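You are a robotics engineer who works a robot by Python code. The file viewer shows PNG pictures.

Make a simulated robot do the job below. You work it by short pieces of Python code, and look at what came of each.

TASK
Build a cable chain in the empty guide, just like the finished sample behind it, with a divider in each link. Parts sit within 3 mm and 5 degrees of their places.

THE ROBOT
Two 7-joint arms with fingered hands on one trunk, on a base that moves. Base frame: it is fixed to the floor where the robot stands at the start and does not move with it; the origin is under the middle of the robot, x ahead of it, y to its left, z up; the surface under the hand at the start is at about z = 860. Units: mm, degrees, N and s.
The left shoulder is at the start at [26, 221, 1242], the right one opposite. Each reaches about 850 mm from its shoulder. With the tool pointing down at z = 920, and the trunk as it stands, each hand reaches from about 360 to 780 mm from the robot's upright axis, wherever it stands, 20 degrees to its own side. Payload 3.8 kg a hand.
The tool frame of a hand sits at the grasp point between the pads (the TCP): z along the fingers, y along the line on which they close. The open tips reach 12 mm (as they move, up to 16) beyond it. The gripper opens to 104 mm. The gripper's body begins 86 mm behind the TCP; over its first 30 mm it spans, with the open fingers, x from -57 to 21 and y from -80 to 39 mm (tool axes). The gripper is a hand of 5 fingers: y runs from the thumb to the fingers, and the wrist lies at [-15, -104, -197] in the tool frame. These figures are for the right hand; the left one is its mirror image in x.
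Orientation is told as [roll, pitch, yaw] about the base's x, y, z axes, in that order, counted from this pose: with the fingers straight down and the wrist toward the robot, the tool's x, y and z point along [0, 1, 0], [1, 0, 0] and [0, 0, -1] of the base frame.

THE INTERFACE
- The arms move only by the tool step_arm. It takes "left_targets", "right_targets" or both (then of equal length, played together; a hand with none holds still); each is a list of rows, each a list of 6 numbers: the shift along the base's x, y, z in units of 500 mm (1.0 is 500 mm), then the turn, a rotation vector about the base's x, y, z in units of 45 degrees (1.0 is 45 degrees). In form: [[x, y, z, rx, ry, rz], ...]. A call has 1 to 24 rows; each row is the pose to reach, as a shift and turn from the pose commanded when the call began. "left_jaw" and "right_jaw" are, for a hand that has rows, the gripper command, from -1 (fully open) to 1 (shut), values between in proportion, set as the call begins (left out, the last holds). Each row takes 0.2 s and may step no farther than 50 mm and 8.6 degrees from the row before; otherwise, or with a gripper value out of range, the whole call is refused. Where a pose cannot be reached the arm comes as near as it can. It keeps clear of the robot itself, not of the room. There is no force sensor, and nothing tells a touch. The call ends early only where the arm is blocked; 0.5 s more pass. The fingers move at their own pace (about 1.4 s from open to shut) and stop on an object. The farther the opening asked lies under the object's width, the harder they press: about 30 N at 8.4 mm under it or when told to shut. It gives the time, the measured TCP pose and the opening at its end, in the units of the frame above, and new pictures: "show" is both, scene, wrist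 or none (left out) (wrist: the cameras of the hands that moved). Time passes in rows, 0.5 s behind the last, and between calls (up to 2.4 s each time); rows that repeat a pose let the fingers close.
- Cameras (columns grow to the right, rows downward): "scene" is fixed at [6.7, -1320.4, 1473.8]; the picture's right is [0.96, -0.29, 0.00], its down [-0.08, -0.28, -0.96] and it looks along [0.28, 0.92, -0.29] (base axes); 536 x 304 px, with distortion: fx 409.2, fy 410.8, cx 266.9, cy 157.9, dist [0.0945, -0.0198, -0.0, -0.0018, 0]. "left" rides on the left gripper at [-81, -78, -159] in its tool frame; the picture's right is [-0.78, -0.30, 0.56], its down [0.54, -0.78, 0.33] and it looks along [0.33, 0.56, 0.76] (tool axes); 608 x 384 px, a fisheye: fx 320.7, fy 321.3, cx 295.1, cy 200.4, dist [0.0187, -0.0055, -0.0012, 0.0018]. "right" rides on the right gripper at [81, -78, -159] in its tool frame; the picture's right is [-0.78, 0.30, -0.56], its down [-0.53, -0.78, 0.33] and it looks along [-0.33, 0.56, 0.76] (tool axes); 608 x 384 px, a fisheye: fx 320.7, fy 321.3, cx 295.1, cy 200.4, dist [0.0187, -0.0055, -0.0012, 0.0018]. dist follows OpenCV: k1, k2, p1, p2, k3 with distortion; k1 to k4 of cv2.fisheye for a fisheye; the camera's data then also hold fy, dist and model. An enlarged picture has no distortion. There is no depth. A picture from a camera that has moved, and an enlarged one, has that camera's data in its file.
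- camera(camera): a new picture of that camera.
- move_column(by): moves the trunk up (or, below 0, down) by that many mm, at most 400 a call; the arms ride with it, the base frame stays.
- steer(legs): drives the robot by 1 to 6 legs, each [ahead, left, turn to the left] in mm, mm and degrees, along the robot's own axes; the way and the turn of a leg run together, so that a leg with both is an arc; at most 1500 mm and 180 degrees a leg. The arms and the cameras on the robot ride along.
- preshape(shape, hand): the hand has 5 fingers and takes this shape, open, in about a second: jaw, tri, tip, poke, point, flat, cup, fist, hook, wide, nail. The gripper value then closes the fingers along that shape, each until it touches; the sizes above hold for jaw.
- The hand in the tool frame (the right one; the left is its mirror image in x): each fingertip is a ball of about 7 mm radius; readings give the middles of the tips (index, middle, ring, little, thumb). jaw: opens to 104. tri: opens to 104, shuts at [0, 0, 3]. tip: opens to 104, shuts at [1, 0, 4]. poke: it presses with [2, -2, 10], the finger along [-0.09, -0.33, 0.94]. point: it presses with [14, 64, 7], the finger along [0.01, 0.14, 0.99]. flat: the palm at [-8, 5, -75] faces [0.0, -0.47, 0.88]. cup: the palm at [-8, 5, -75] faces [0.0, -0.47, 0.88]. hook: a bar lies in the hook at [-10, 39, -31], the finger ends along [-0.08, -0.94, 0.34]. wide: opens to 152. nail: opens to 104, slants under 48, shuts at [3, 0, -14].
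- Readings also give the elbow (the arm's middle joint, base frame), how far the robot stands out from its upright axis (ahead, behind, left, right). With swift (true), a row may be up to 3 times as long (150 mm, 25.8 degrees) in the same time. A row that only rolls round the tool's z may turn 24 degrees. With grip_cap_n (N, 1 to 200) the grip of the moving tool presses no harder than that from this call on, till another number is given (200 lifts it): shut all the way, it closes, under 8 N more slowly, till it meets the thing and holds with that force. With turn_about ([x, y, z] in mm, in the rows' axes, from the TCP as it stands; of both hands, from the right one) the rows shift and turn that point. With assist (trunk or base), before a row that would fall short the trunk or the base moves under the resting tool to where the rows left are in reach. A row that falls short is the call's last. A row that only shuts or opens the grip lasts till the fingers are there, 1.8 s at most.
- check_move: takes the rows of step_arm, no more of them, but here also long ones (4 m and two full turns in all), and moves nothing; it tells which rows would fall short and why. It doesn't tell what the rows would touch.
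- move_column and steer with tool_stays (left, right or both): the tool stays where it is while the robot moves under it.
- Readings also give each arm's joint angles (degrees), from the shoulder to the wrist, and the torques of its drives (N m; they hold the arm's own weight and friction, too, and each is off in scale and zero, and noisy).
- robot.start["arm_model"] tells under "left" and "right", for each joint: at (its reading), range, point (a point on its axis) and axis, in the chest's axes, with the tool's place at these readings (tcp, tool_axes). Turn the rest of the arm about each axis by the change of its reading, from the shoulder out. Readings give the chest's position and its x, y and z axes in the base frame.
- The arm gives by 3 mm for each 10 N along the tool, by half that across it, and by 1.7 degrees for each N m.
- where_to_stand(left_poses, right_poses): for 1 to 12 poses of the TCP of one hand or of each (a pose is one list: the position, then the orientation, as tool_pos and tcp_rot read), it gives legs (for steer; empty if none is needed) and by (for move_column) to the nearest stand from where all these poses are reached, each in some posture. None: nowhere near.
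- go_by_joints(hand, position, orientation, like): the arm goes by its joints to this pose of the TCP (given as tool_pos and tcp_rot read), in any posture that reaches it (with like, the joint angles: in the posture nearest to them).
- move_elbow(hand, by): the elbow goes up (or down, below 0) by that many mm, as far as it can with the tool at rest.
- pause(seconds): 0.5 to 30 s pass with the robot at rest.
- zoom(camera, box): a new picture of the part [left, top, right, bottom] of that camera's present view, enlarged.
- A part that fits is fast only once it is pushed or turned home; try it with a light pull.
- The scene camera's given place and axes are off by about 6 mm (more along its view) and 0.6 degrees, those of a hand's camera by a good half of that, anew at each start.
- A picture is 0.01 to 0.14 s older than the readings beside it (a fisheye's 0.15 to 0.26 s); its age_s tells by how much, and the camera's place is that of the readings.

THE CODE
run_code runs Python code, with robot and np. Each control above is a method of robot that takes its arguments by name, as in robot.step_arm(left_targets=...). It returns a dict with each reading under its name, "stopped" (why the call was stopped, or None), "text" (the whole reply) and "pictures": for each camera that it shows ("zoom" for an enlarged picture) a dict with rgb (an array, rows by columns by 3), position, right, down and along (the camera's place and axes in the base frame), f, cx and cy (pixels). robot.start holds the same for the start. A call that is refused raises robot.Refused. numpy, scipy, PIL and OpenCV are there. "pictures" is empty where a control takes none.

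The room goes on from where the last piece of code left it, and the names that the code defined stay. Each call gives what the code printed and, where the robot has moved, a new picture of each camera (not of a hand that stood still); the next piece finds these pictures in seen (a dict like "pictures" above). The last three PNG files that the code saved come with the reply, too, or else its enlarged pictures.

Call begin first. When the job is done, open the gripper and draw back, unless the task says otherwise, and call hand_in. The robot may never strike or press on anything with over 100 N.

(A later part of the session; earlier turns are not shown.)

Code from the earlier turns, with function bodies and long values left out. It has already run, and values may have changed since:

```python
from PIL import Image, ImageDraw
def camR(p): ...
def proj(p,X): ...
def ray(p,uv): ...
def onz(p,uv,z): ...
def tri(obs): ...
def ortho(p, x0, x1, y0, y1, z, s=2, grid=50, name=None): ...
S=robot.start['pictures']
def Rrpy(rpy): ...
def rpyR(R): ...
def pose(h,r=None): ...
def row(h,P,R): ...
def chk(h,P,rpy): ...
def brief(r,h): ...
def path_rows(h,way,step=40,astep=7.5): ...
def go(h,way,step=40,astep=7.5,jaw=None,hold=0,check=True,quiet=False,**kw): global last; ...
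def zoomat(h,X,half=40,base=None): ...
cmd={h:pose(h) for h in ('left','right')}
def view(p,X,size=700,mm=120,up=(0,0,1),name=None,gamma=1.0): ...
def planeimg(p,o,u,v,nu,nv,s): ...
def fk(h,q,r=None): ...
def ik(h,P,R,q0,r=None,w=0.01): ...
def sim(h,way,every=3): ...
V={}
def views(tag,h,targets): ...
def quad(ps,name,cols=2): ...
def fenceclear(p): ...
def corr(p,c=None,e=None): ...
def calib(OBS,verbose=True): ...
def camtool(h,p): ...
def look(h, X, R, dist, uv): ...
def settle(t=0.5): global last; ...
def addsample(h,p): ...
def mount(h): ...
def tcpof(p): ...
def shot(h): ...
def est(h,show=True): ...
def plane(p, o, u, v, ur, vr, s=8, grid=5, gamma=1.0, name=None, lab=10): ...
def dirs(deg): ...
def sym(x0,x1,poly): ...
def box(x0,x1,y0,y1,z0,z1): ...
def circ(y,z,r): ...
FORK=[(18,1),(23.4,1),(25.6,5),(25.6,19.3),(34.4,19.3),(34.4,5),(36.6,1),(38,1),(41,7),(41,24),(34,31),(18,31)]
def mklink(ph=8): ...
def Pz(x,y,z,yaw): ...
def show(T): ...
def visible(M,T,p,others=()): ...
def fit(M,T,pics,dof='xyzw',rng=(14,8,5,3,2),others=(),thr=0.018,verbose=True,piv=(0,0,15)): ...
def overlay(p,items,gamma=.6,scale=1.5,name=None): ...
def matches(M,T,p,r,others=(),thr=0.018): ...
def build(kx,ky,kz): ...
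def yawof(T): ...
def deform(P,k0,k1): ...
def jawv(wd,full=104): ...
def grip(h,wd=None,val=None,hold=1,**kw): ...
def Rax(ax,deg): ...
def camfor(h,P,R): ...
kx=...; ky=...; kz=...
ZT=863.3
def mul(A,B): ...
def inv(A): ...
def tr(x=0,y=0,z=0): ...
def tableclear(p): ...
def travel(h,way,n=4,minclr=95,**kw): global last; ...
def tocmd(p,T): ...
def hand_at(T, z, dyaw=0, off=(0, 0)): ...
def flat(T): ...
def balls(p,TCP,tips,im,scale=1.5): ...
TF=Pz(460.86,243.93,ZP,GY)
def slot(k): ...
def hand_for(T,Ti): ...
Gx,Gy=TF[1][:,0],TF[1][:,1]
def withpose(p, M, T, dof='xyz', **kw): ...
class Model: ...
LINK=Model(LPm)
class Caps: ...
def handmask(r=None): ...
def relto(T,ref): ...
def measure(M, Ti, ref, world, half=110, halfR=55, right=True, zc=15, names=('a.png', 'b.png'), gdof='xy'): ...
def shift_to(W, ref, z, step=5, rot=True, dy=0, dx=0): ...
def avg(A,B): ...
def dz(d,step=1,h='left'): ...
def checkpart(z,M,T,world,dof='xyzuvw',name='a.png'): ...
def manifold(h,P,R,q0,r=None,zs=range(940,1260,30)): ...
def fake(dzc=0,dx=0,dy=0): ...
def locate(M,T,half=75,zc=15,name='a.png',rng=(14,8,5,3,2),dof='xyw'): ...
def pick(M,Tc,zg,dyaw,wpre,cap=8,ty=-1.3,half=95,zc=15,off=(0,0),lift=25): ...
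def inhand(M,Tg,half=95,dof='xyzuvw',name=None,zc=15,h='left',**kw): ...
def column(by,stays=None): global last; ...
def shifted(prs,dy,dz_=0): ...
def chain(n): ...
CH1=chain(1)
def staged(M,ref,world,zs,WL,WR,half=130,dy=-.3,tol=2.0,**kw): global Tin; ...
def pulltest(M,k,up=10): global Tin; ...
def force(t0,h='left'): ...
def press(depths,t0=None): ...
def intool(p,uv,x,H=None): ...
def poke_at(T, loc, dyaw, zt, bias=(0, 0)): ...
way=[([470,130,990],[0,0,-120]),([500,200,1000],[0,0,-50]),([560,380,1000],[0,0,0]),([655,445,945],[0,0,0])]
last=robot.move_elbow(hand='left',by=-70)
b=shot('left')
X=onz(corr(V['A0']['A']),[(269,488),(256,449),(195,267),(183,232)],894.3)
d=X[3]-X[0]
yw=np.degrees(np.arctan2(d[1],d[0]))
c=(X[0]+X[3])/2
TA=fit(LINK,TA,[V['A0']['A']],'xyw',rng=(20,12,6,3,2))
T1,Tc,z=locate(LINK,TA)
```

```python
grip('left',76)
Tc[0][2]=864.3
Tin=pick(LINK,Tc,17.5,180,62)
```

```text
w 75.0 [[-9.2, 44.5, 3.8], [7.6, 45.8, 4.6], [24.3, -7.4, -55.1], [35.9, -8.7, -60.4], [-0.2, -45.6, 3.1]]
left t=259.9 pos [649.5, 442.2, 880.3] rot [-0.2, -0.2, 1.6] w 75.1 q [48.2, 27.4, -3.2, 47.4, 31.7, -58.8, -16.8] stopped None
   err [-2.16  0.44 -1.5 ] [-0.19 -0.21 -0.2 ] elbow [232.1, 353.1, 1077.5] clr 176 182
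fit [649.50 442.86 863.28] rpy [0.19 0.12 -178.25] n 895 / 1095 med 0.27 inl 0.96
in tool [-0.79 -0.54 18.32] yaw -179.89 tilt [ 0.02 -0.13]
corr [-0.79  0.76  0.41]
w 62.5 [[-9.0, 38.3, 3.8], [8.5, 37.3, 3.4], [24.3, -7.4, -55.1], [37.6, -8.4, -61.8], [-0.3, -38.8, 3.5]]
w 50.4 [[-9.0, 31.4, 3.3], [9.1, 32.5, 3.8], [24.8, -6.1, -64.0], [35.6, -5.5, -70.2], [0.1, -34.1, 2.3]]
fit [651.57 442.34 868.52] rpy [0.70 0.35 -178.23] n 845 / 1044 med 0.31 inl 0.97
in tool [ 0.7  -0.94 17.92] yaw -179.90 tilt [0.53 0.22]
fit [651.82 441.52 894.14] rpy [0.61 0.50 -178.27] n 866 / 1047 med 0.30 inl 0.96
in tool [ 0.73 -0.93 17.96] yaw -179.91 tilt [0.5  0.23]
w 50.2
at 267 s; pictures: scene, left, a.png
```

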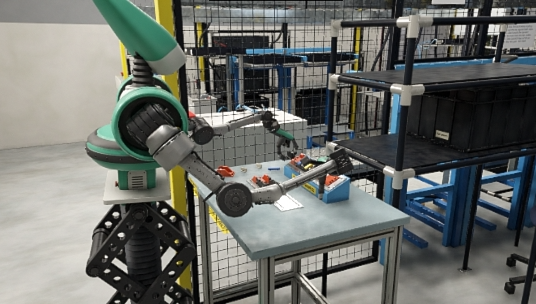

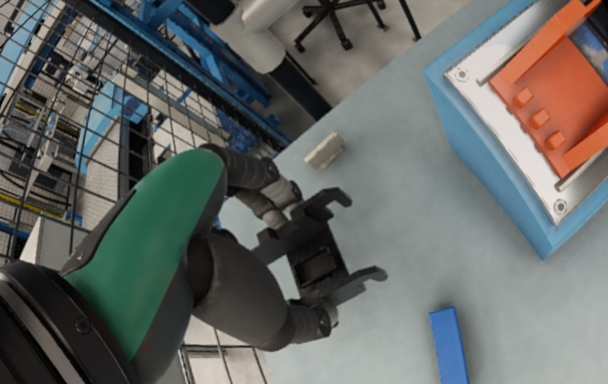

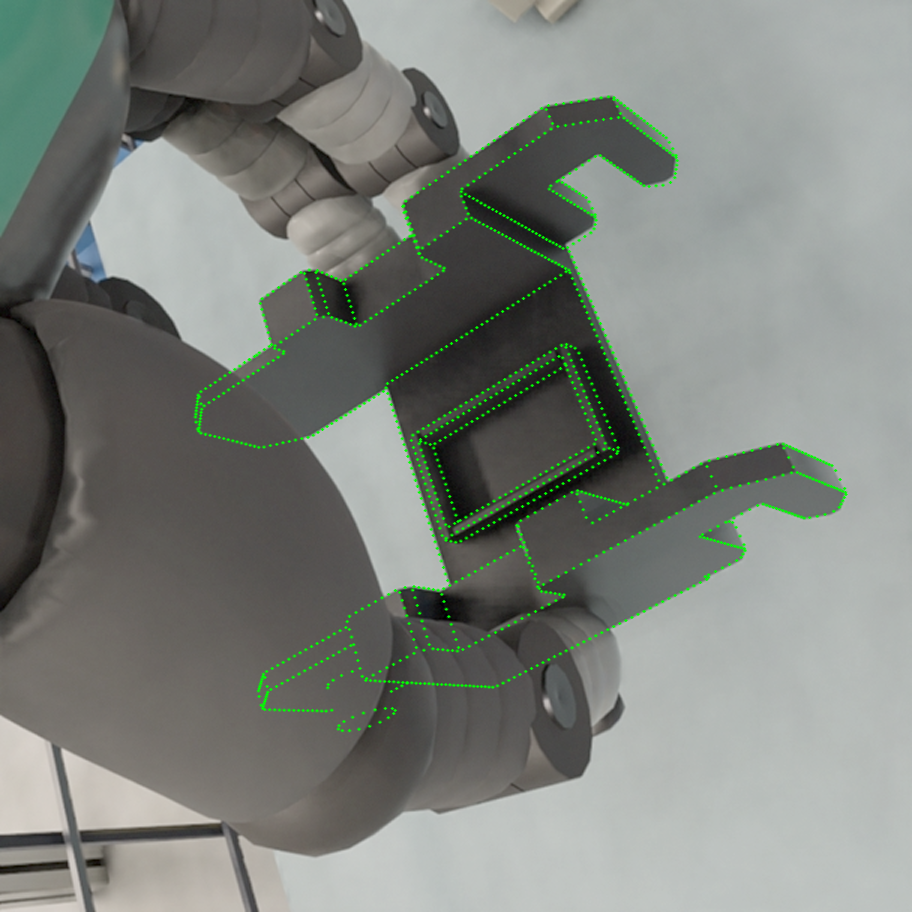

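```python
P,R=cmd['left']
CH2=chain(2)
H=hand_for(mul(slot(3),tr(0,0,38)),Tin)
travel('left',[(P+[-10,-5,55],R),([510,380,970],[0,0,0]),([480,230,965],[0,0,-35]),([470,110,955],[0,0,-120]),(H[0]+[0,0,15],H[1]),H],step=22,astep=6,n=5,minclr=105)
Tin,WL,WR=measure(LINK,Tin,slot(3),[(CH2,TF)],half=140)
```

```text
left t=281.0 pos [481.5, 65.1, 925.3] rot [0.4, 0.2, -173.1] w 50.3 q [76.7, 8.9, -79.6, 46.6, 99.5, -110.3, -132.7] stopped None
   err [ 0.25 -0.88 -0.05] [0.09 0.04 0.13] elbow [310.3, 240.2, 1164.5] clr 311 270
in tool [ 1.33 -0.67 18.3 ] yaw -179.80 tilt [-0.68 -0.18]
fit [460.00 243.21 869.40] rpy [0.00 0.00 6.86] n 1517 / 1662 med 0.40 inl 0.86
LEFT  cam: off [-0.2  -1.73 38.9 ] [-1.18 -0.43  0.21]
fit [460.87 243.93 867.95] rpy [0.00 0.00 6.86] n 1140 / 2001 med 0.79 inl 0.87
fit [482.36 63.37 906.67] rpy [-1.61 -0.49 6.94] n 974 / 1171 med 0.43 inl 0.91
RIGHT cam: off [-0.23 -1.84 38.72] [-1.61 -0.49  0.08]
CMD      : off [-0.27 -0.6  37.66] [-1.17 -0.41  0.11]
at 281 s; pictures: scene, left, a.png, b.png
```

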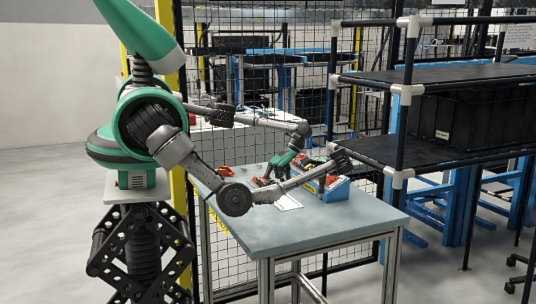

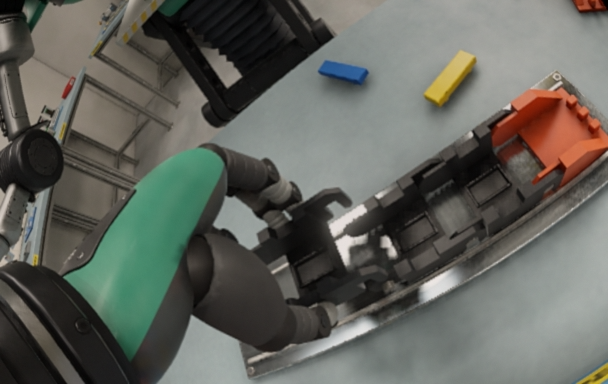

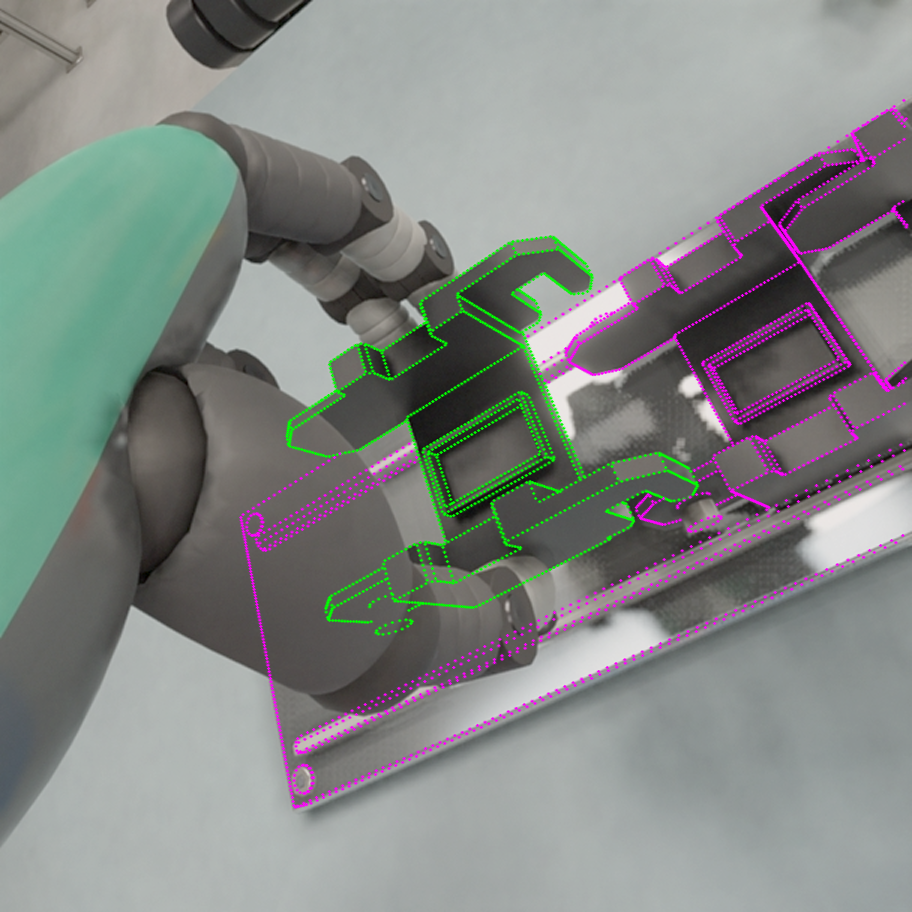

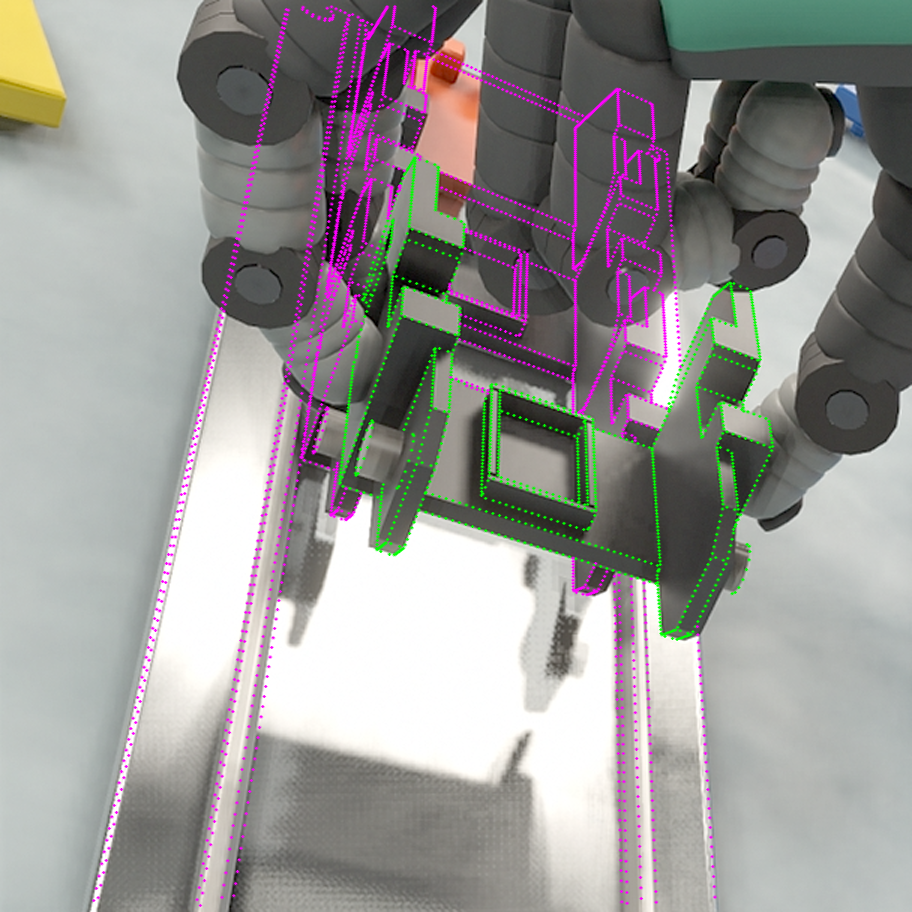

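```python
settle(); brief(last,'left'); print(cmd['left'][0])
Tin,WL,WR=measure(LINK,Tin,slot(3),[(CH2,TF)],half=140)
o,r_=relto(avg(WL,WR),slot(3))
assert 35<o[2]<42 and np.abs(o[:2]).max()<3 and last['left_gripper_width']>47
WL,WR=staged(LINK,slot(3),[(CH2,TF)],[30,20,9],WL,WR,dy=-.4)
```

```text
left t=281.5 pos [481.5, 65.1, 925.3] rot [0.4, 0.2, -173.1] w 50.3 q [76.7, 8.9, -79.6, 46.6, 99.5, -110.3, -132.7] stopped None
[481.25  65.98 925.35]
in tool [ 1.31 -0.69 18.29] yaw -179.81 tilt [-0.63 -0.19]
fit [460.02 243.28 869.40] rpy [0.00 0.00 6.86] n 1470 / 1645 med 0.38 inl 0.86
LEFT  cam: off [-0.21 -1.77 38.89] [-1.13 -0.44  0.2 ]
fit [460.85 243.93 867.96] rpy [0.00 0.00 6.86] n 1151 / 1999 med 0.78 inl 0.87
fit [482.36 63.31 906.71] rpy [-1.62 -0.47 6.94] n 981 / 1171 med 0.42 inl 0.90
RIGHT cam: off [-0.23 -1.9  38.74] [-1.62 -0.47  0.07]
CMD      : off [-0.25 -0.58 37.67] [-1.13 -0.42  0.1 ]
w 50.3 elbow [307.4, 231.4, 1165.0]
in tool [ 1.3  -0.69 18.24] yaw -179.83 tilt [-0.68 -0.2 ]
fit [461.96 245.54 869.40] rpy [0.00 0.00 6.86] n 1339 / 1503 med 0.53 inl 0.87
LEFT  cam: off [-0.86 -0.07 28.54] [0.21 0.11 0.1 ]
fit [460.83 243.93 867.93] rpy [0.00 0.00 6.86] n 1112 / 1889 med 0.73 inl 0.83
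fit [482.35 64.91 898.29] rpy [-0.32 0.10 6.93] n 973 / 1192 med 0.45 inl 0.92
RIGHT cam: off [-0.02 -0.31 30.36] [-0.32  0.1   0.07]
CMD      : off [-0.03  0.89 28.93] [ 0.2   0.03 -0.05]
w 50.3 elbow [309.2, 227.8, 1161.6]
in tool [ 1.28 -0.76 18.17] yaw -179.84 tilt [-0.68 -0.3 ]
fit [461.07 244.88 869.40] rpy [0.00 0.00 6.86] n 1357 / 1482 med 0.44 inl 0.91
LEFT  cam: off [-0.04  0.19 20.45] [0.22 0.05 0.19]
fit [460.78 243.93 868.11] rpy [0.00 0.00 6.86] n 1066 / 1862 med 0.66 inl 0.82
fit [482.51 65.28 889.15] rpy [-0.26 0.06 6.95] n 958 / 1178 med 0.40 inl 0.94
RIGHT cam: off [ 0.24  0.03 21.04] [-0.26  0.06  0.09]
CMD      : off [ 0.48  0.7  19.56] [ 0.26 -0.18 -0.15]
w 50.3 elbow [306.1, 228.8, 1159.9]
in tool [ 1.28 -0.8  18.13] yaw -179.90 tilt [-0.69 -0.39]
fit [460.50 243.94 869.40] rpy [0.00 0.00 6.86] n 1337 / 1490 med 0.57 inl 0.88
LEFT  cam: off [-0.22 -0.03 10.05] [ 0.19  0.07 -0.43]
fit [460.83 243.93 868.03] rpy [0.00 0.00 6.86] n 856 / 1618 med 0.75 inl 0.86
fit [482.03 65.04 877.58] rpy [-0.30 0.04 6.43] n 982 / 1174 med 0.42 inl 0.93
RIGHT cam: off [-0.32 -0.14  9.54] [-0.3   0.04 -0.43]
CMD      : off [0.42 0.19 7.85] [ 0.24 -0.27 -0.22]
at 289 s; pictures: scene, left, a.png, b.png
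```

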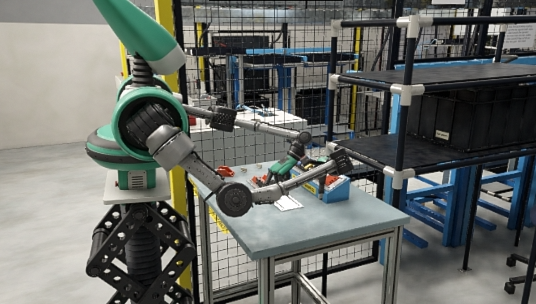

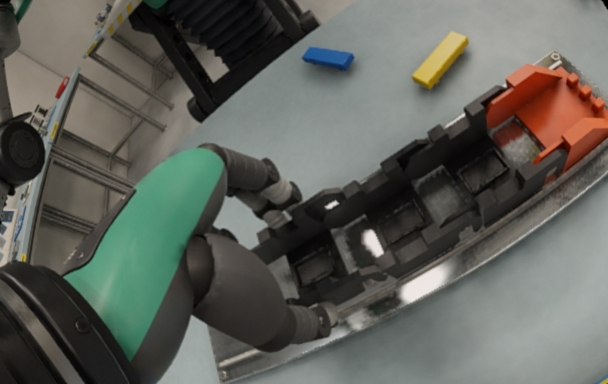

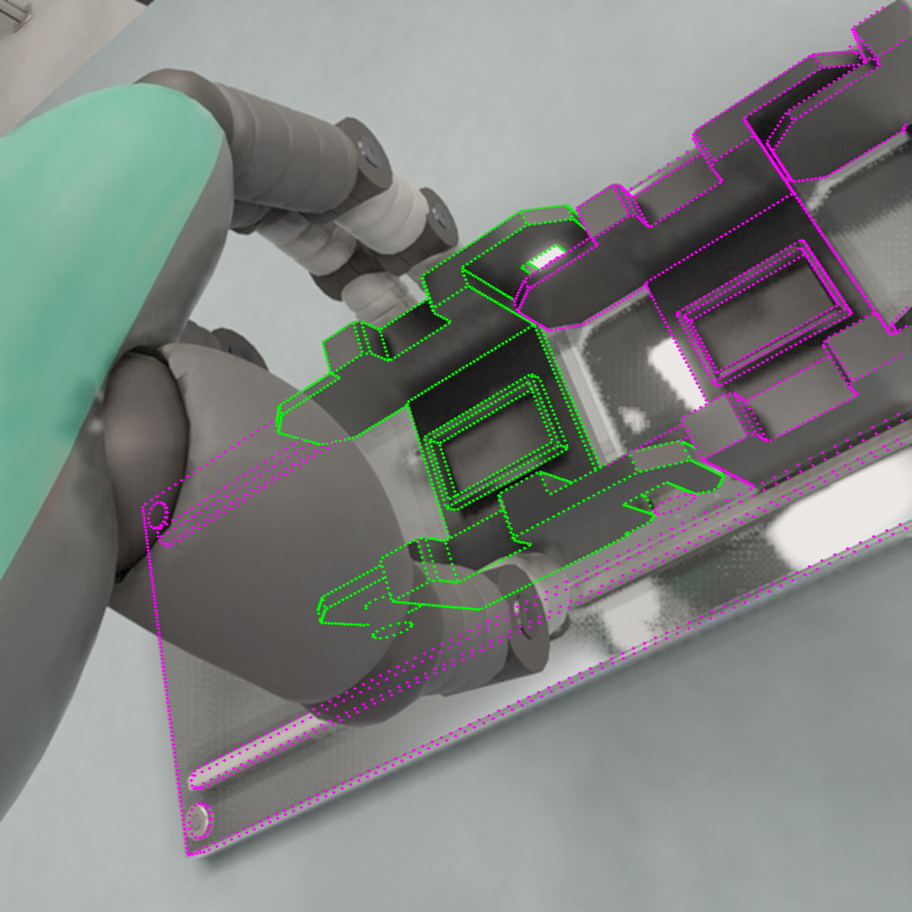

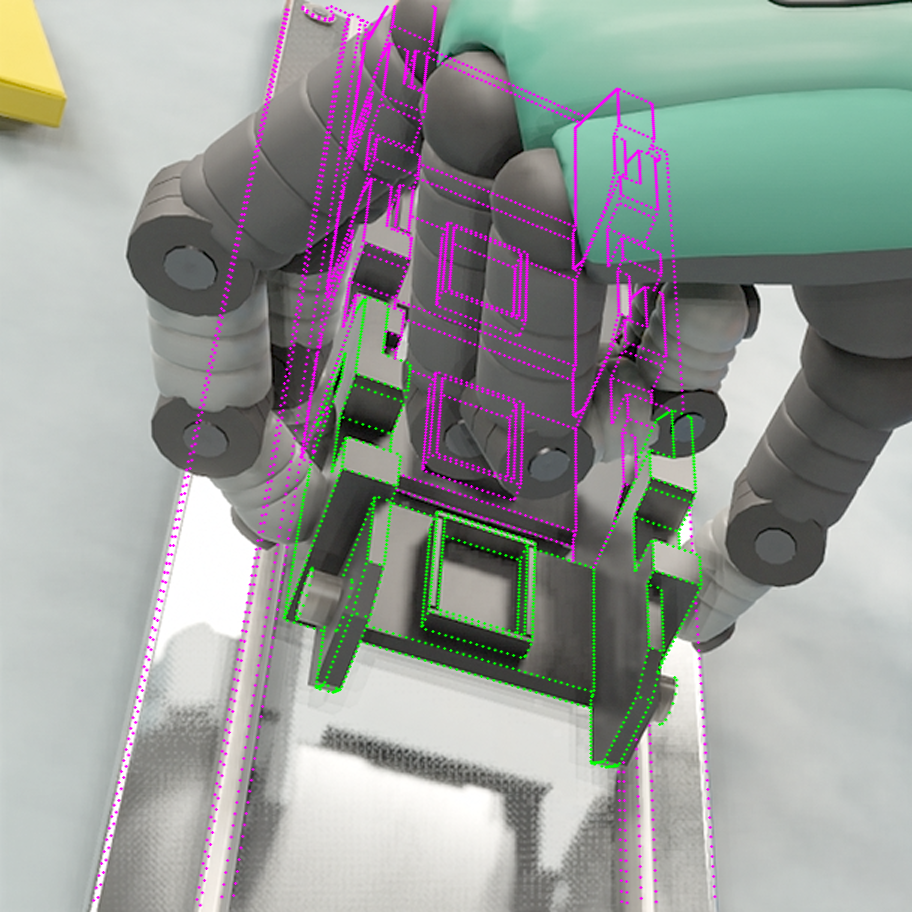

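```python
dz(-9.5,step=2); t0=np.array(last['left_joint torques']); dz(-3); print(force(t0))
Tin,WL,WR=measure(LINK,Tin,slot(3),[(CH2,TF)],half=130)
o,r_=relto(avg(WL,WR),slot(3)); assert abs(o[2])<1.2 and np.abs(r_).max()<1.5
dz(2)
grip('left',72,grip_cap_n=200); dz(55,step=15)
b=shot('left'); z=zoomat('left',slot(2.6)[0]+[0,0,15],110,b)
K3=checkpart(z,LINK,slot(3),[(CH2,TF)])
CH3=chain(3)
```

```text
[-0.18  0.06  5.46]
in tool [ 0.85 -0.89 17.31] yaw -179.74 tilt [-0.64 -0.23]
fit [460.89 244.75 869.40] rpy [0.00 0.00 6.86] n 1386 / 1499 med 0.49 inl 0.91
LEFT  cam: off [ 0.37 -0.17 -0.03] [ 0.29 -0.03 -0.27]
fit [460.89 243.93 868.27] rpy [0.00 0.00 6.86] n 721 / 1293 med 0.73 inl 0.83
fit [482.75 64.97 868.08] rpy [-0.21 0.11 6.53] n 969 / 1145 med 0.46 inl 0.93
RIGHT cam: off [ 0.33 -0.29 -0.19] [-0.21  0.11 -0.33]
CMD      : off [ 0.52  0.6  -3.83] [ 0.29 -0.12 -0.06]
w 72.6 [[-9.6, 43.0, 3.7], [8.3, 43.4, 4.2], [24.6, -7.7, -54.8], [36.1, -8.5, -62.4], [0.1, -44.0, 3.5]]
fit [461.49 243.40 868.78] rpy [0.00 0.00 6.86] n 2100 / 2268 med 0.47 inl 0.91
fit [483.04 64.53 868.39] rpy [0.25 0.26 6.71] n 917 / 1015 med 0.27 inl 0.93
off [ 0.03 -0.16 -0.39] [ 0.25  0.26 -0.15]
at 298 s; pictures: scene, left, b.png, a.png
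```

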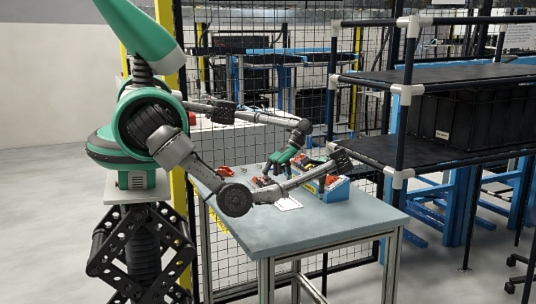

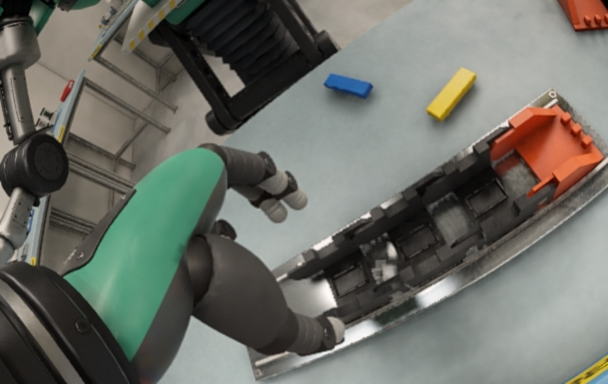

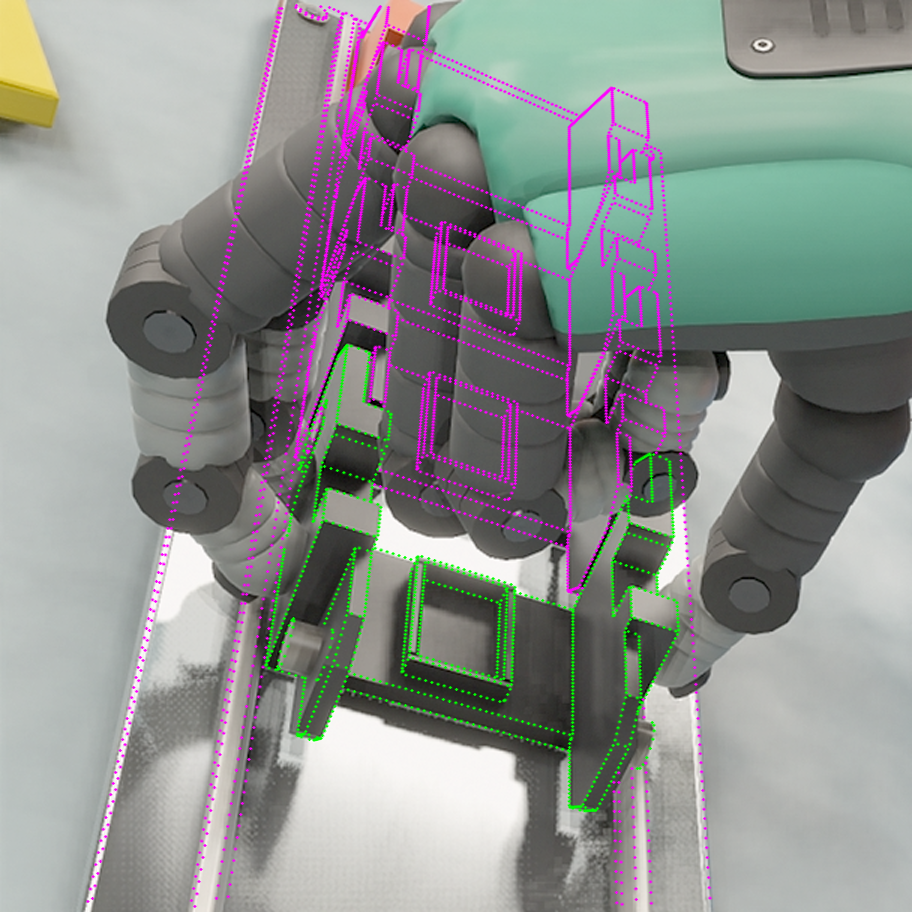

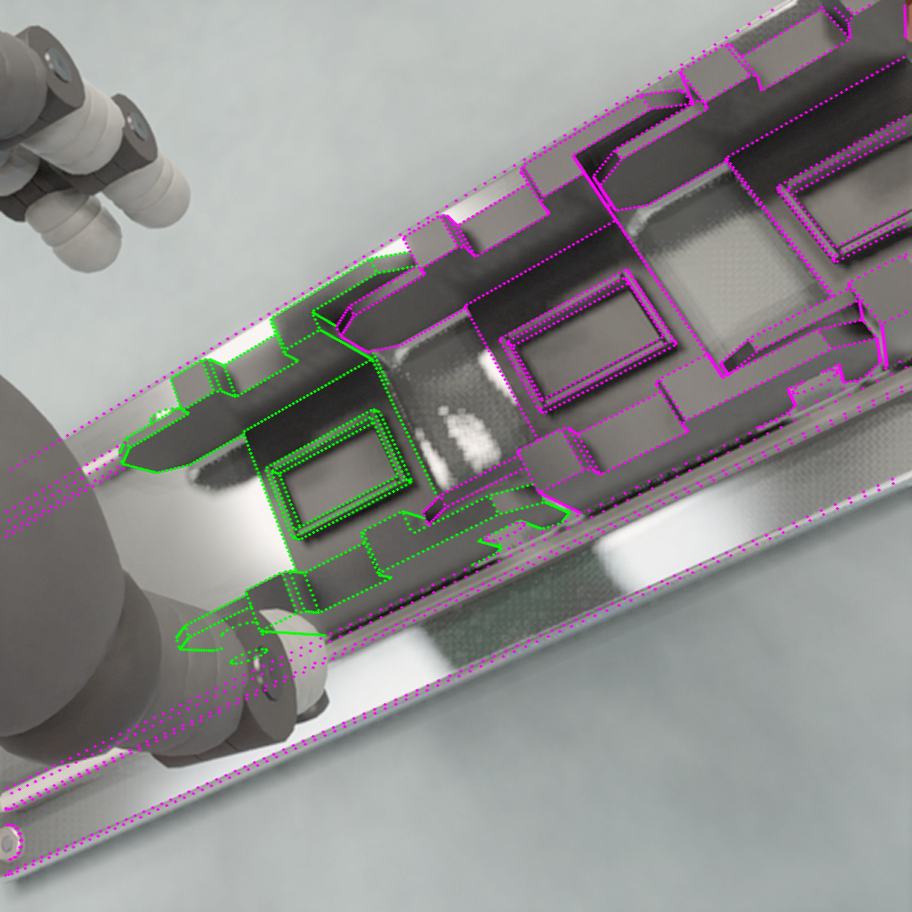

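```python
EP=[build(kx,ky,kz)(p) for p in sym(20,28,[(18,0),(-36,0),(-36,4),(-30.5,4),(0,31),(18,31)])+sym(24.4,28,FORK)+[box(-20,20,-36,18,0,4)]]
END=Model(EP)
X=onz(corr(S['left']),np.array([(841,576),(929,567)])/2,867); print(X)
d=X[0]-X[1]; c=X.mean(0); yw=np.degrees(np.arctan2(d[1],d[0])); TE=mul(Pz(c[0],c[1],ZT,yw),tr(0,36,0)); print(show(TE))
for zz in (881,940):
    print(zz); manifold('left',TE[0]*[1,1,0]+[0,0,zz],Rrpy([0,0,yw]),[-10,40,10,125,-30,-80,80],None,range(980,1160,30))
```

```text
[[385.07 406.57 867.  ]
 [362.82 356.37 867.  ]]
[341.04 396.06 863.30] rpy [0.00 0.00 66.09]
881
   ze 980 q [-14.  24.   9. 130.  -8. -99.  66.] elb [-27. 345. 980.] clr 213 244
   ze 1010 q [ -16.   36.    6.  130.    0. -100.   77.] elb [ -25.  395. 1010.] clr 173 249
   ze 1040 q [-17.  46.   3. 130.   7. -99.  85.] elb [ -18.  431. 1040.] clr 144 254
   ze 1070 q [-18.  54.   0. 130.  13. -98.  93.] elb [  -8.  457. 1070.] clr 120 263
   ze 1100 q [-17.  62.  -3. 130.  18. -96. 100.] elb [   4.  478. 1100.] clr 100 274
   ze 1130 q [-16.  69.  -7. 130.  22. -94. 106.] elb [  18.  493. 1130.] clr 82 288
940
   ze 980 q [  -9.   26.   12.  135.   -6. -109.   61.] elb [ -1. 353. 980.] clr 192 218
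   ze 1010 q [ -11.   37.   10.  135.    4. -110.   72.] elb [  -4.  400. 1010.] clr 156 230
   ze 1040 q [ -13.   46.    8.  135.   11. -109.   80.] elb [  -3.  433. 1040.] clr 131 242
   ze 1070 q [ -15.   54.    7.  135.   17. -107.   88.] elb [   1.  458. 1070.] clr 113 256
   ze 1100 q [ -16.   61.    7.  135.   23. -105.   94.] elb [   6.  478. 1100.] clr 98 273
   ze 1130 q [ -18.   68.    6.  135.   28. -102.  100.] elb [  13.  492. 1130.] clr 86 290
at 298 s; pictures: none, as the robot has not moved
```

```python
grip('left',78)
travel('left',[([470,100,985],[0,0,-115])],minclr=115)
last=robot.move_elbow(hand='left',by=-70); print(last['left_elbow'])
travel('left',[([460,170,985],[0,0,-40]),([430,280,970],[0,0,15]),hand_at(TE,78)],minclr=112,n=3)
T1,Tc,z=locate(END,TE,rng=(30,20,12,6,3,2))
```

```text
w 78.9 [[-9.5, 45.1, 3.3], [8.7, 46.0, 3.6], [24.6, -7.7, -54.8], [36.1, -8.5, -62.4], [-0.3, -47.8, 2.6]]
left t=302.9 pos [468.9, 100.1, 983.2] rot [-0.2, -0.3, -114.9] w 78.9 q [73.4, 38.5, -71.6, 82.1, 110.0, -83.7, -75.1] stopped None
   err [-1.1  0.1 -1.8] [-0.19  0.31  0.1 ] elbow [262.5, 379.7, 1169.9] clr 165 275
[251.8, 350.2, 1105.5]
  elbow moved [216.6, 392.4, 1095.8] [210.5, 369.3, 1071.4]
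  elbow moved [175.3, 399.3, 1063.0] [174.3, 369.2, 1036.8]
left t=315.2 pos [338.8, 395.6, 941.0] rot [-0.1, 0.1, 65.9] w 78.9 q [-10.0, 28.2, 11.3, 135.7, -3.5, -109.5, 63.3] stopped None
   err [-2.24 -0.46 -0.3 ] [-0.13 -0.05 -0.19] elbow [-5.5, 363.3, 986.6] clr 186 224
fit [343.62 398.83 863.30] rpy [0.00 0.00 67.00] n 776 / 796 med 0.61 inl 0.88
cmd frame [345.04 397.99 863.07] rpy [0.00 0.00 67.25]
at 315 s; pictures: scene, left, a.png
```

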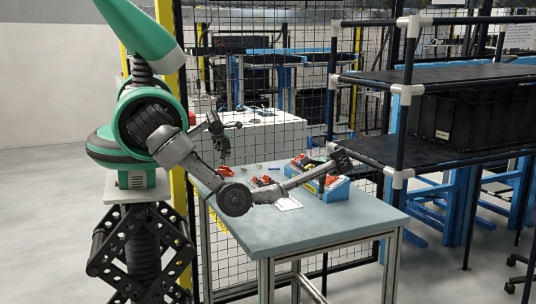

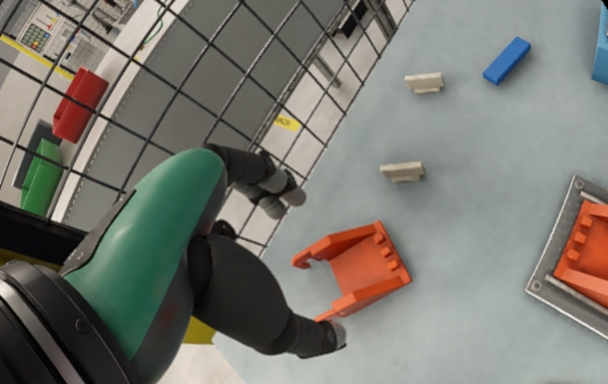

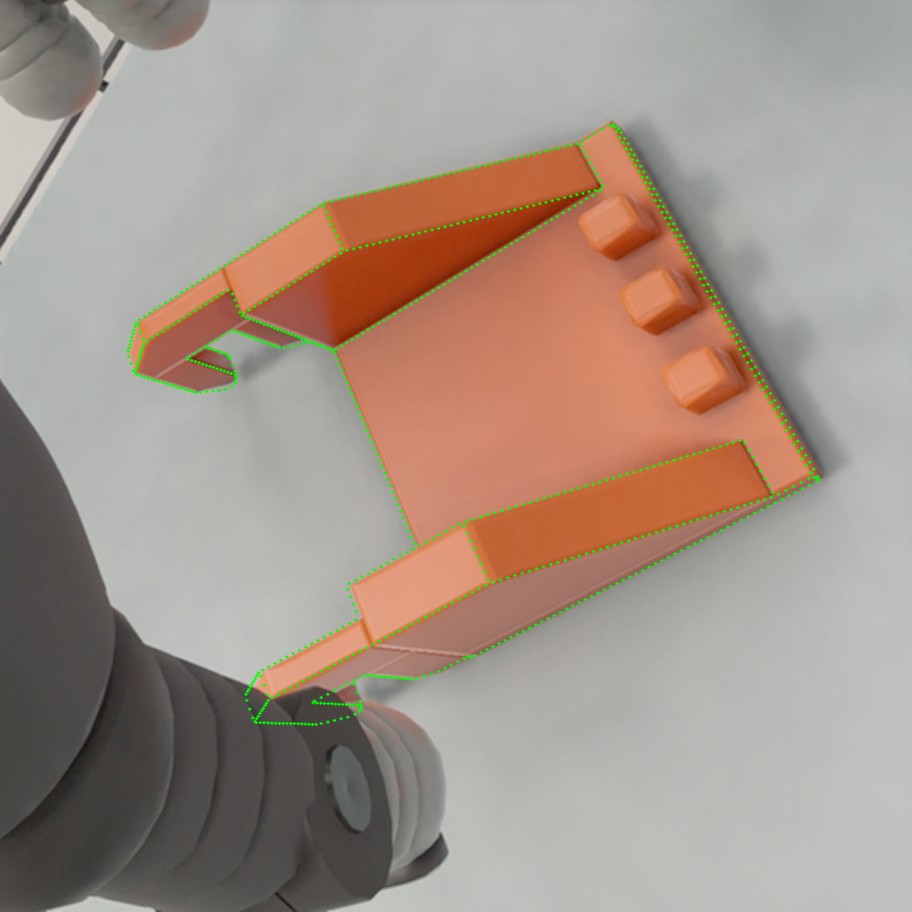

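```python
b=shot('left'); V['E0']={'full':b,'D3':zoomat('left',[430,413,873],36,b),'D2':zoomat('left',[515,445,873],34,b),'bar':zoomat('left',[572,385,869],38,b)}
quad([V['E0']['D3'],V['E0']['D2']],'c.png')
Tin=pick(END,Tc,17.5,0,62,off=(0,1))
```

```text
left t=317.5 pos [343.9, 399.5, 880.1] rot [0.0, 0.1, 66.9] w 78.9 q [-14.1, 26.2, 8.3, 128.7, -7.1, -99.5, 67.9] stopped None
   err [-0.72 -0.07 -0.47] [-0.09  0.04 -0.35] elbow [-25.4, 354.8, 985.7] clr 204 243
fit [343.76 398.98 862.33] rpy [-0.38 -0.92 66.74] n 611 / 626 med 0.52 inl 0.92
in tool [-0.32 -1.14 18.09] yaw -0.17 tilt [-0.4 -1. ]
corr [0.68 0.16 0.3 ]
w 61.8 [[-8.7, 38.7, 4.0], [7.6, 37.7, 4.5], [24.6, -7.7, -54.8], [36.1, -8.5, -62.4], [-0.1, -37.6, 2.8]]
w 50.8 [[-8.8, 32.2, 4.0], [8.7, 31.9, 4.0], [24.4, -5.7, -64.0], [36.3, -6.8, -70.0], [-0.1, -35.0, 3.2]]
fit [344.62 398.79 866.81] rpy [0.21 -0.60 66.74] n 600 / 606 med 0.48 inl 0.91
in tool [-0.92 -0.53 17.84] yaw -0.24 tilt [ 0.19 -0.67]
fit [343.45 399.43 891.90] rpy [0.26 -0.63 66.64] n 598 / 606 med 0.47 inl 0.94
in tool [-1.   -0.58 17.82] yaw -0.27 tilt [ 0.18 -0.7 ]
w 50.5
at 325 s; pictures: scene, left, c.png, a.png
```

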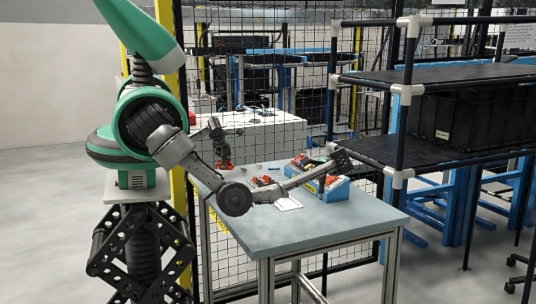

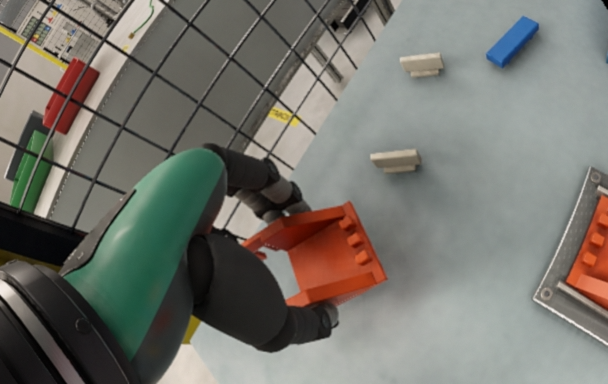

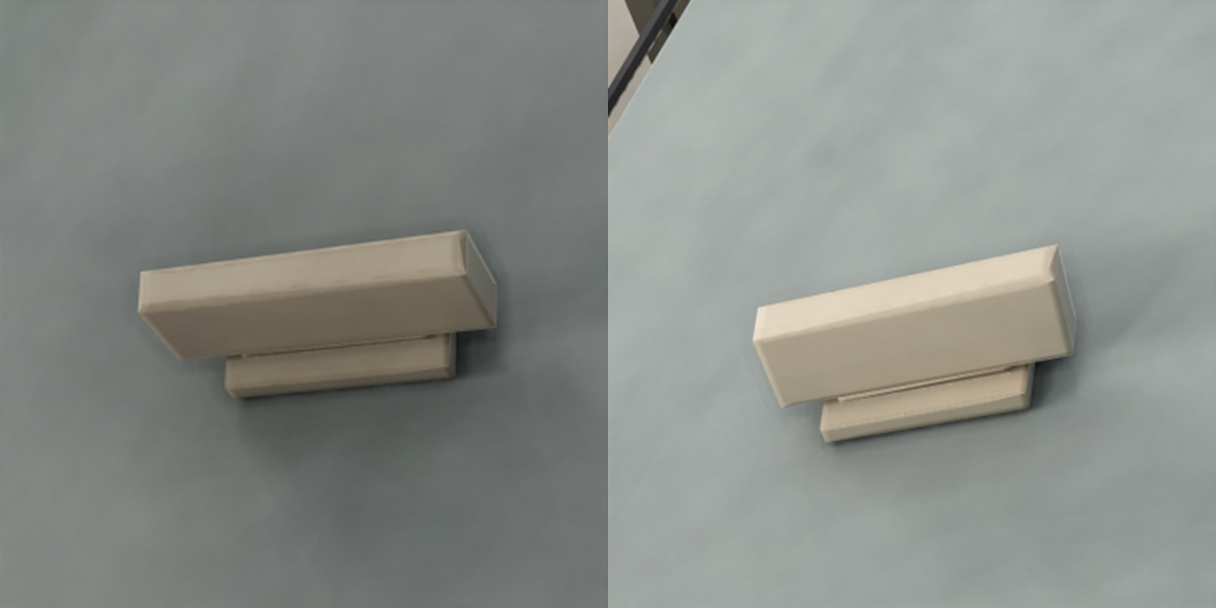

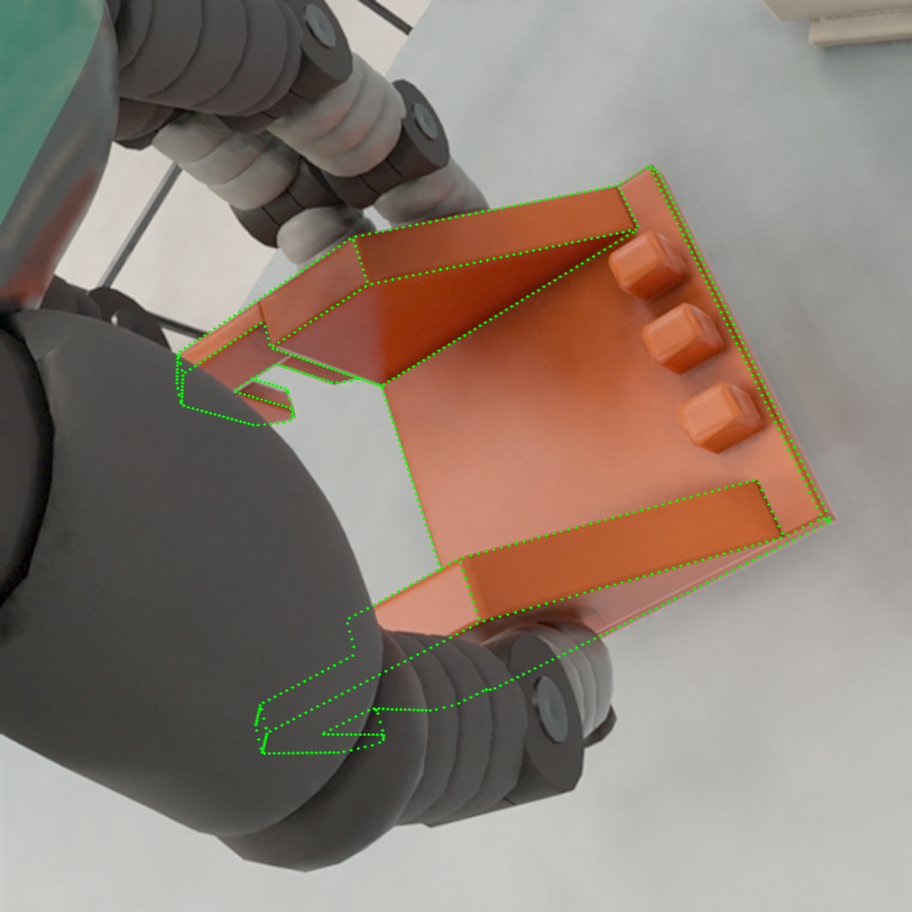

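```python
travel('right',[(cmd['right'][0]+[5,-50,5],cmd['right'][1])])
P,R=cmd['left']
H=hand_for(mul(slot(4),tr(0,0,38)),Tin)
travel('left',[(P+[0,0,45],R),([420,280,960],[0,0,25]),([470,100,960],[0,0,7]),(H[0]+[0,0,25],H[1]),H],step=22,astep=6,n=5,minclr=110)
Tin,WL,WR=measure(END,Tin,slot(4),[(CH3,TF)],half=140,halfR=60)
```

```text
right t=326.3 pos [560.1, -190.8, 990.2] rot [6.9, -24.1, 73.7] w 103.6 q [44.6, 22.2, -5.1, 65.0, 82.0, -93.5, -66.0] stopped None
   err [ 1.11 -1.6   0.2 ] [0.02 0.06 0.19] elbow [228.0, -329.1, 1058.4] clr 851 172
left t=335.1 pos [490.0, 6.7, 923.9] rot [-0.4, 0.7, 7.1] w 50.4 q [37.4, 12.8, -49.7, 103.0, 4.3, -94.9, 56.6] stopped None
   err [-0.19 -0.1  -1.31] [-0.22 -0.03 -0.02] elbow [207.3, 263.4, 1016.4] clr 259 121
in tool [-1.25 -1.15 16.97] yaw -0.40 tilt [-0.54 -0.38]
fit [461.59 243.31 869.40] rpy [0.00 0.00 6.86] n 1470 / 1847 med 0.67 inl 0.88
LEFT  cam: off [-0.73  1.91 39.48] [-0.93  0.14 -0.23]
fit [462.15 243.93 869.99] rpy [0.00 0.00 6.86] n 2075 / 2379 med 0.70 inl 0.88
fit [490.05 7.52 908.41] rpy [-0.65 0.33 6.77] n 635 / 664 med 0.43 inl 0.86
RIGHT cam: off [-0.53  1.95 38.42] [-0.65  0.33 -0.09]
CMD      : off [-0.55 -0.25 38.85] [-0.72  0.31 -0.13]
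at 335 s; pictures: scene, right, left, a.png, b.png
```

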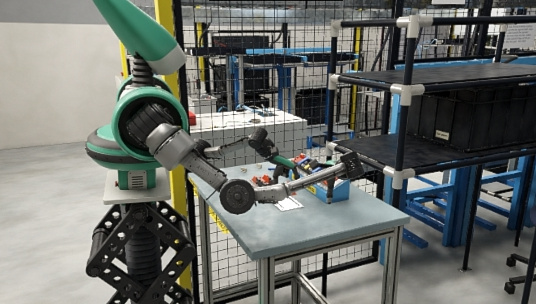

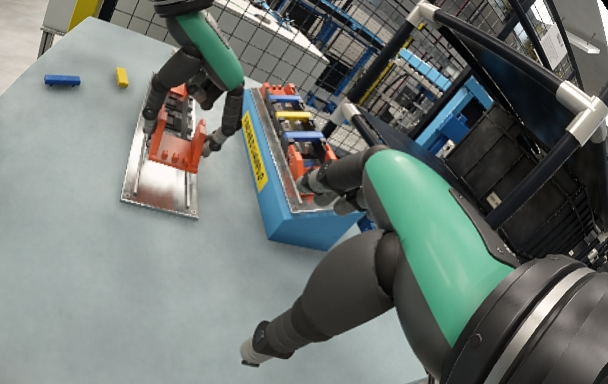

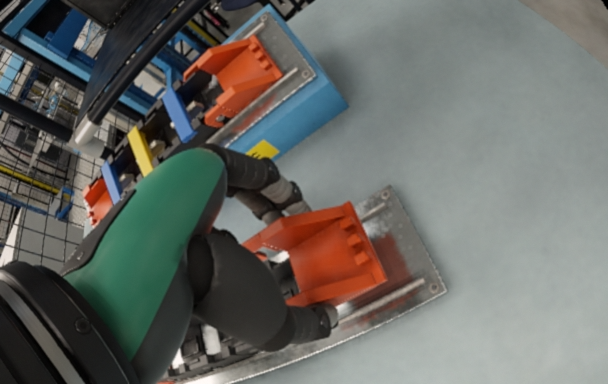

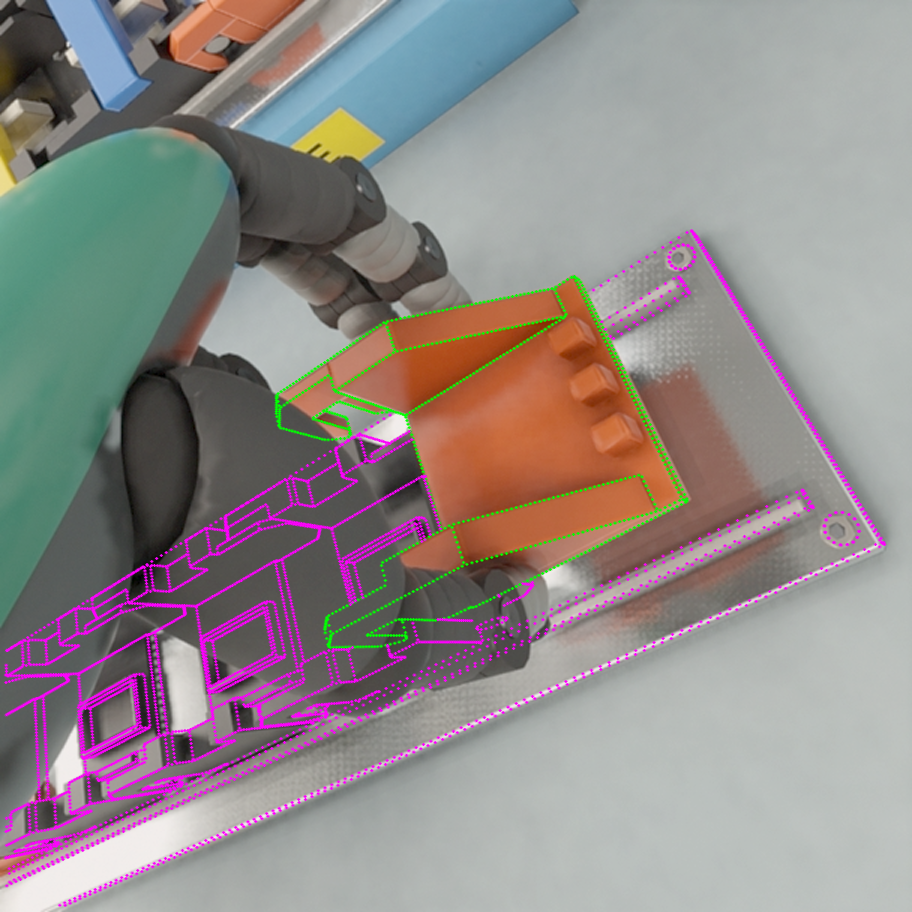

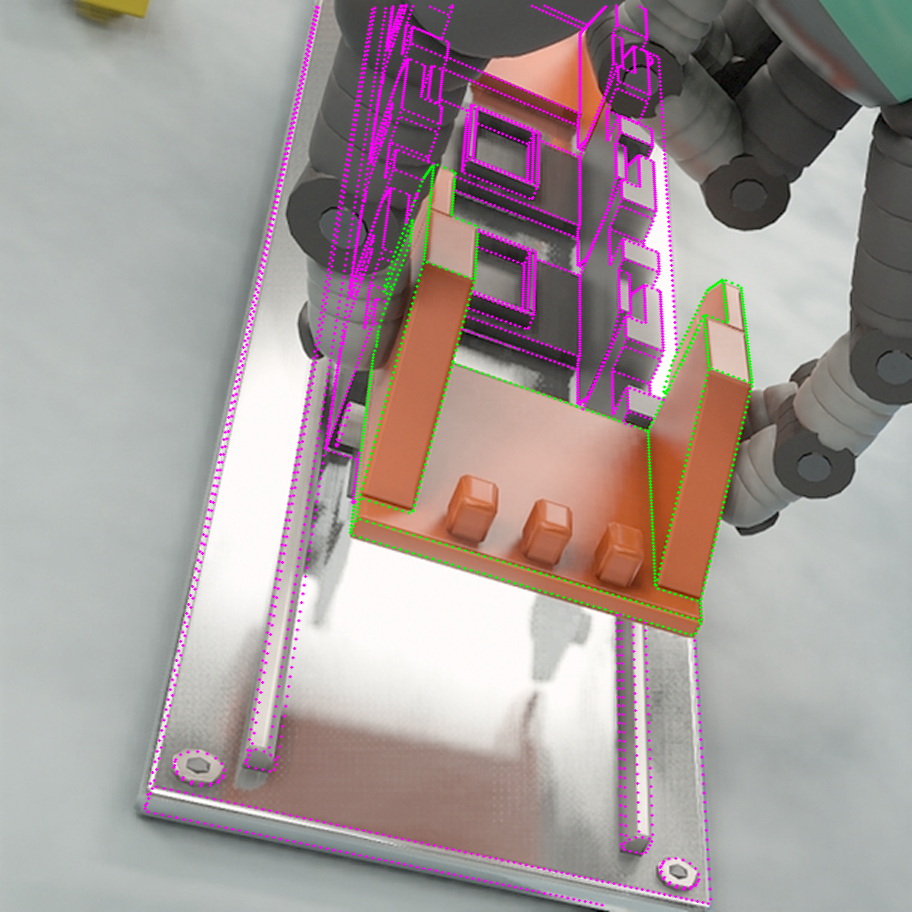

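```python
WL,WR=staged(END,slot(4),[(CH3,TF)],[32,20,9],WL,WR,dy=-.4,halfR=60)
```

```text
w 50.5 elbow [205.8, 261.1, 1012.8]
in tool [-1.96 -1.32 16.67] yaw 0.71 tilt [-0.37 -0.1 ]
fit [460.87 243.26 869.40] rpy [0.00 0.00 6.86] n 1293 / 1524 med 0.60 inl 0.84
LEFT  cam: off [-0.51 -1.35 32.74] [-0.1   0.17  0.91]
fit [462.12 243.93 870.04] rpy [0.00 0.00 6.86] n 1929 / 2234 med 0.69 inl 0.89
fit [490.61 4.23 902.37] rpy [-0.11 0.49 7.49] n 638 / 662 med 0.37 inl 0.87
RIGHT cam: off [-0.34 -1.38 32.34] [-0.11  0.49  0.63]
CMD      : off [-0.07 -3.29 32.17] [0.24 0.35 1.14]
w 50.3 elbow [205.7, 260.7, 1014.4]
in tool [-0.99 -1.   17.06] yaw 0.28 tilt [ 0.79 -0.65]
fit [460.73 244.12 869.40] rpy [0.00 0.00 6.86] n 1161 / 1390 med 0.63 inl 0.82
LEFT  cam: off [ 0.3  -0.31 19.92] [ 1.66 -0.54 -0.02]
fit [462.18 243.93 869.88] rpy [0.00 0.00 6.86] n 1686 / 1956 med 0.67 inl 0.89
fit [491.16 5.46 889.08] rpy [2.04 -0.21 6.87] n 652 / 677 med 0.37 inl 0.91
RIGHT cam: off [ 0.29 -0.22 19.2 ] [ 2.04 -0.21  0.01]
CMD      : off [ 0.65 -1.36 19.25] [ 1.51 -0.53 -0.05]
w 50.6 elbow [200.5, 264.0, 1008.2]
in tool [-0.1  -1.29 16.62] yaw -0.18 tilt [ 3.77 -0.58]
fit [460.31 242.26 869.40] rpy [0.00 0.00 6.86] n 1042 / 1207 med 0.70 inl 0.81
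LEFT  cam: off [ 0.45 -0.4   8.55] [ 4.54 -0.41 -0.47]
fit [462.26 243.93 869.50] rpy [0.00 0.00 6.86] n 1402 / 1732 med 0.78 inl 0.80
fit [491.20 5.33 879.26] rpy [4.66 -0.34 6.24] n 646 / 653 med 0.38 inl 0.87
RIGHT cam: off [ 0.23 -0.35  9.75] [ 4.66 -0.37 -0.6 ]
CMD      : off [ 0.07 -0.6   9.14] [ 4.48 -0.47 -0.5 ]
HALT
at 343 s; pictures: scene, left, a.png, b.png
```

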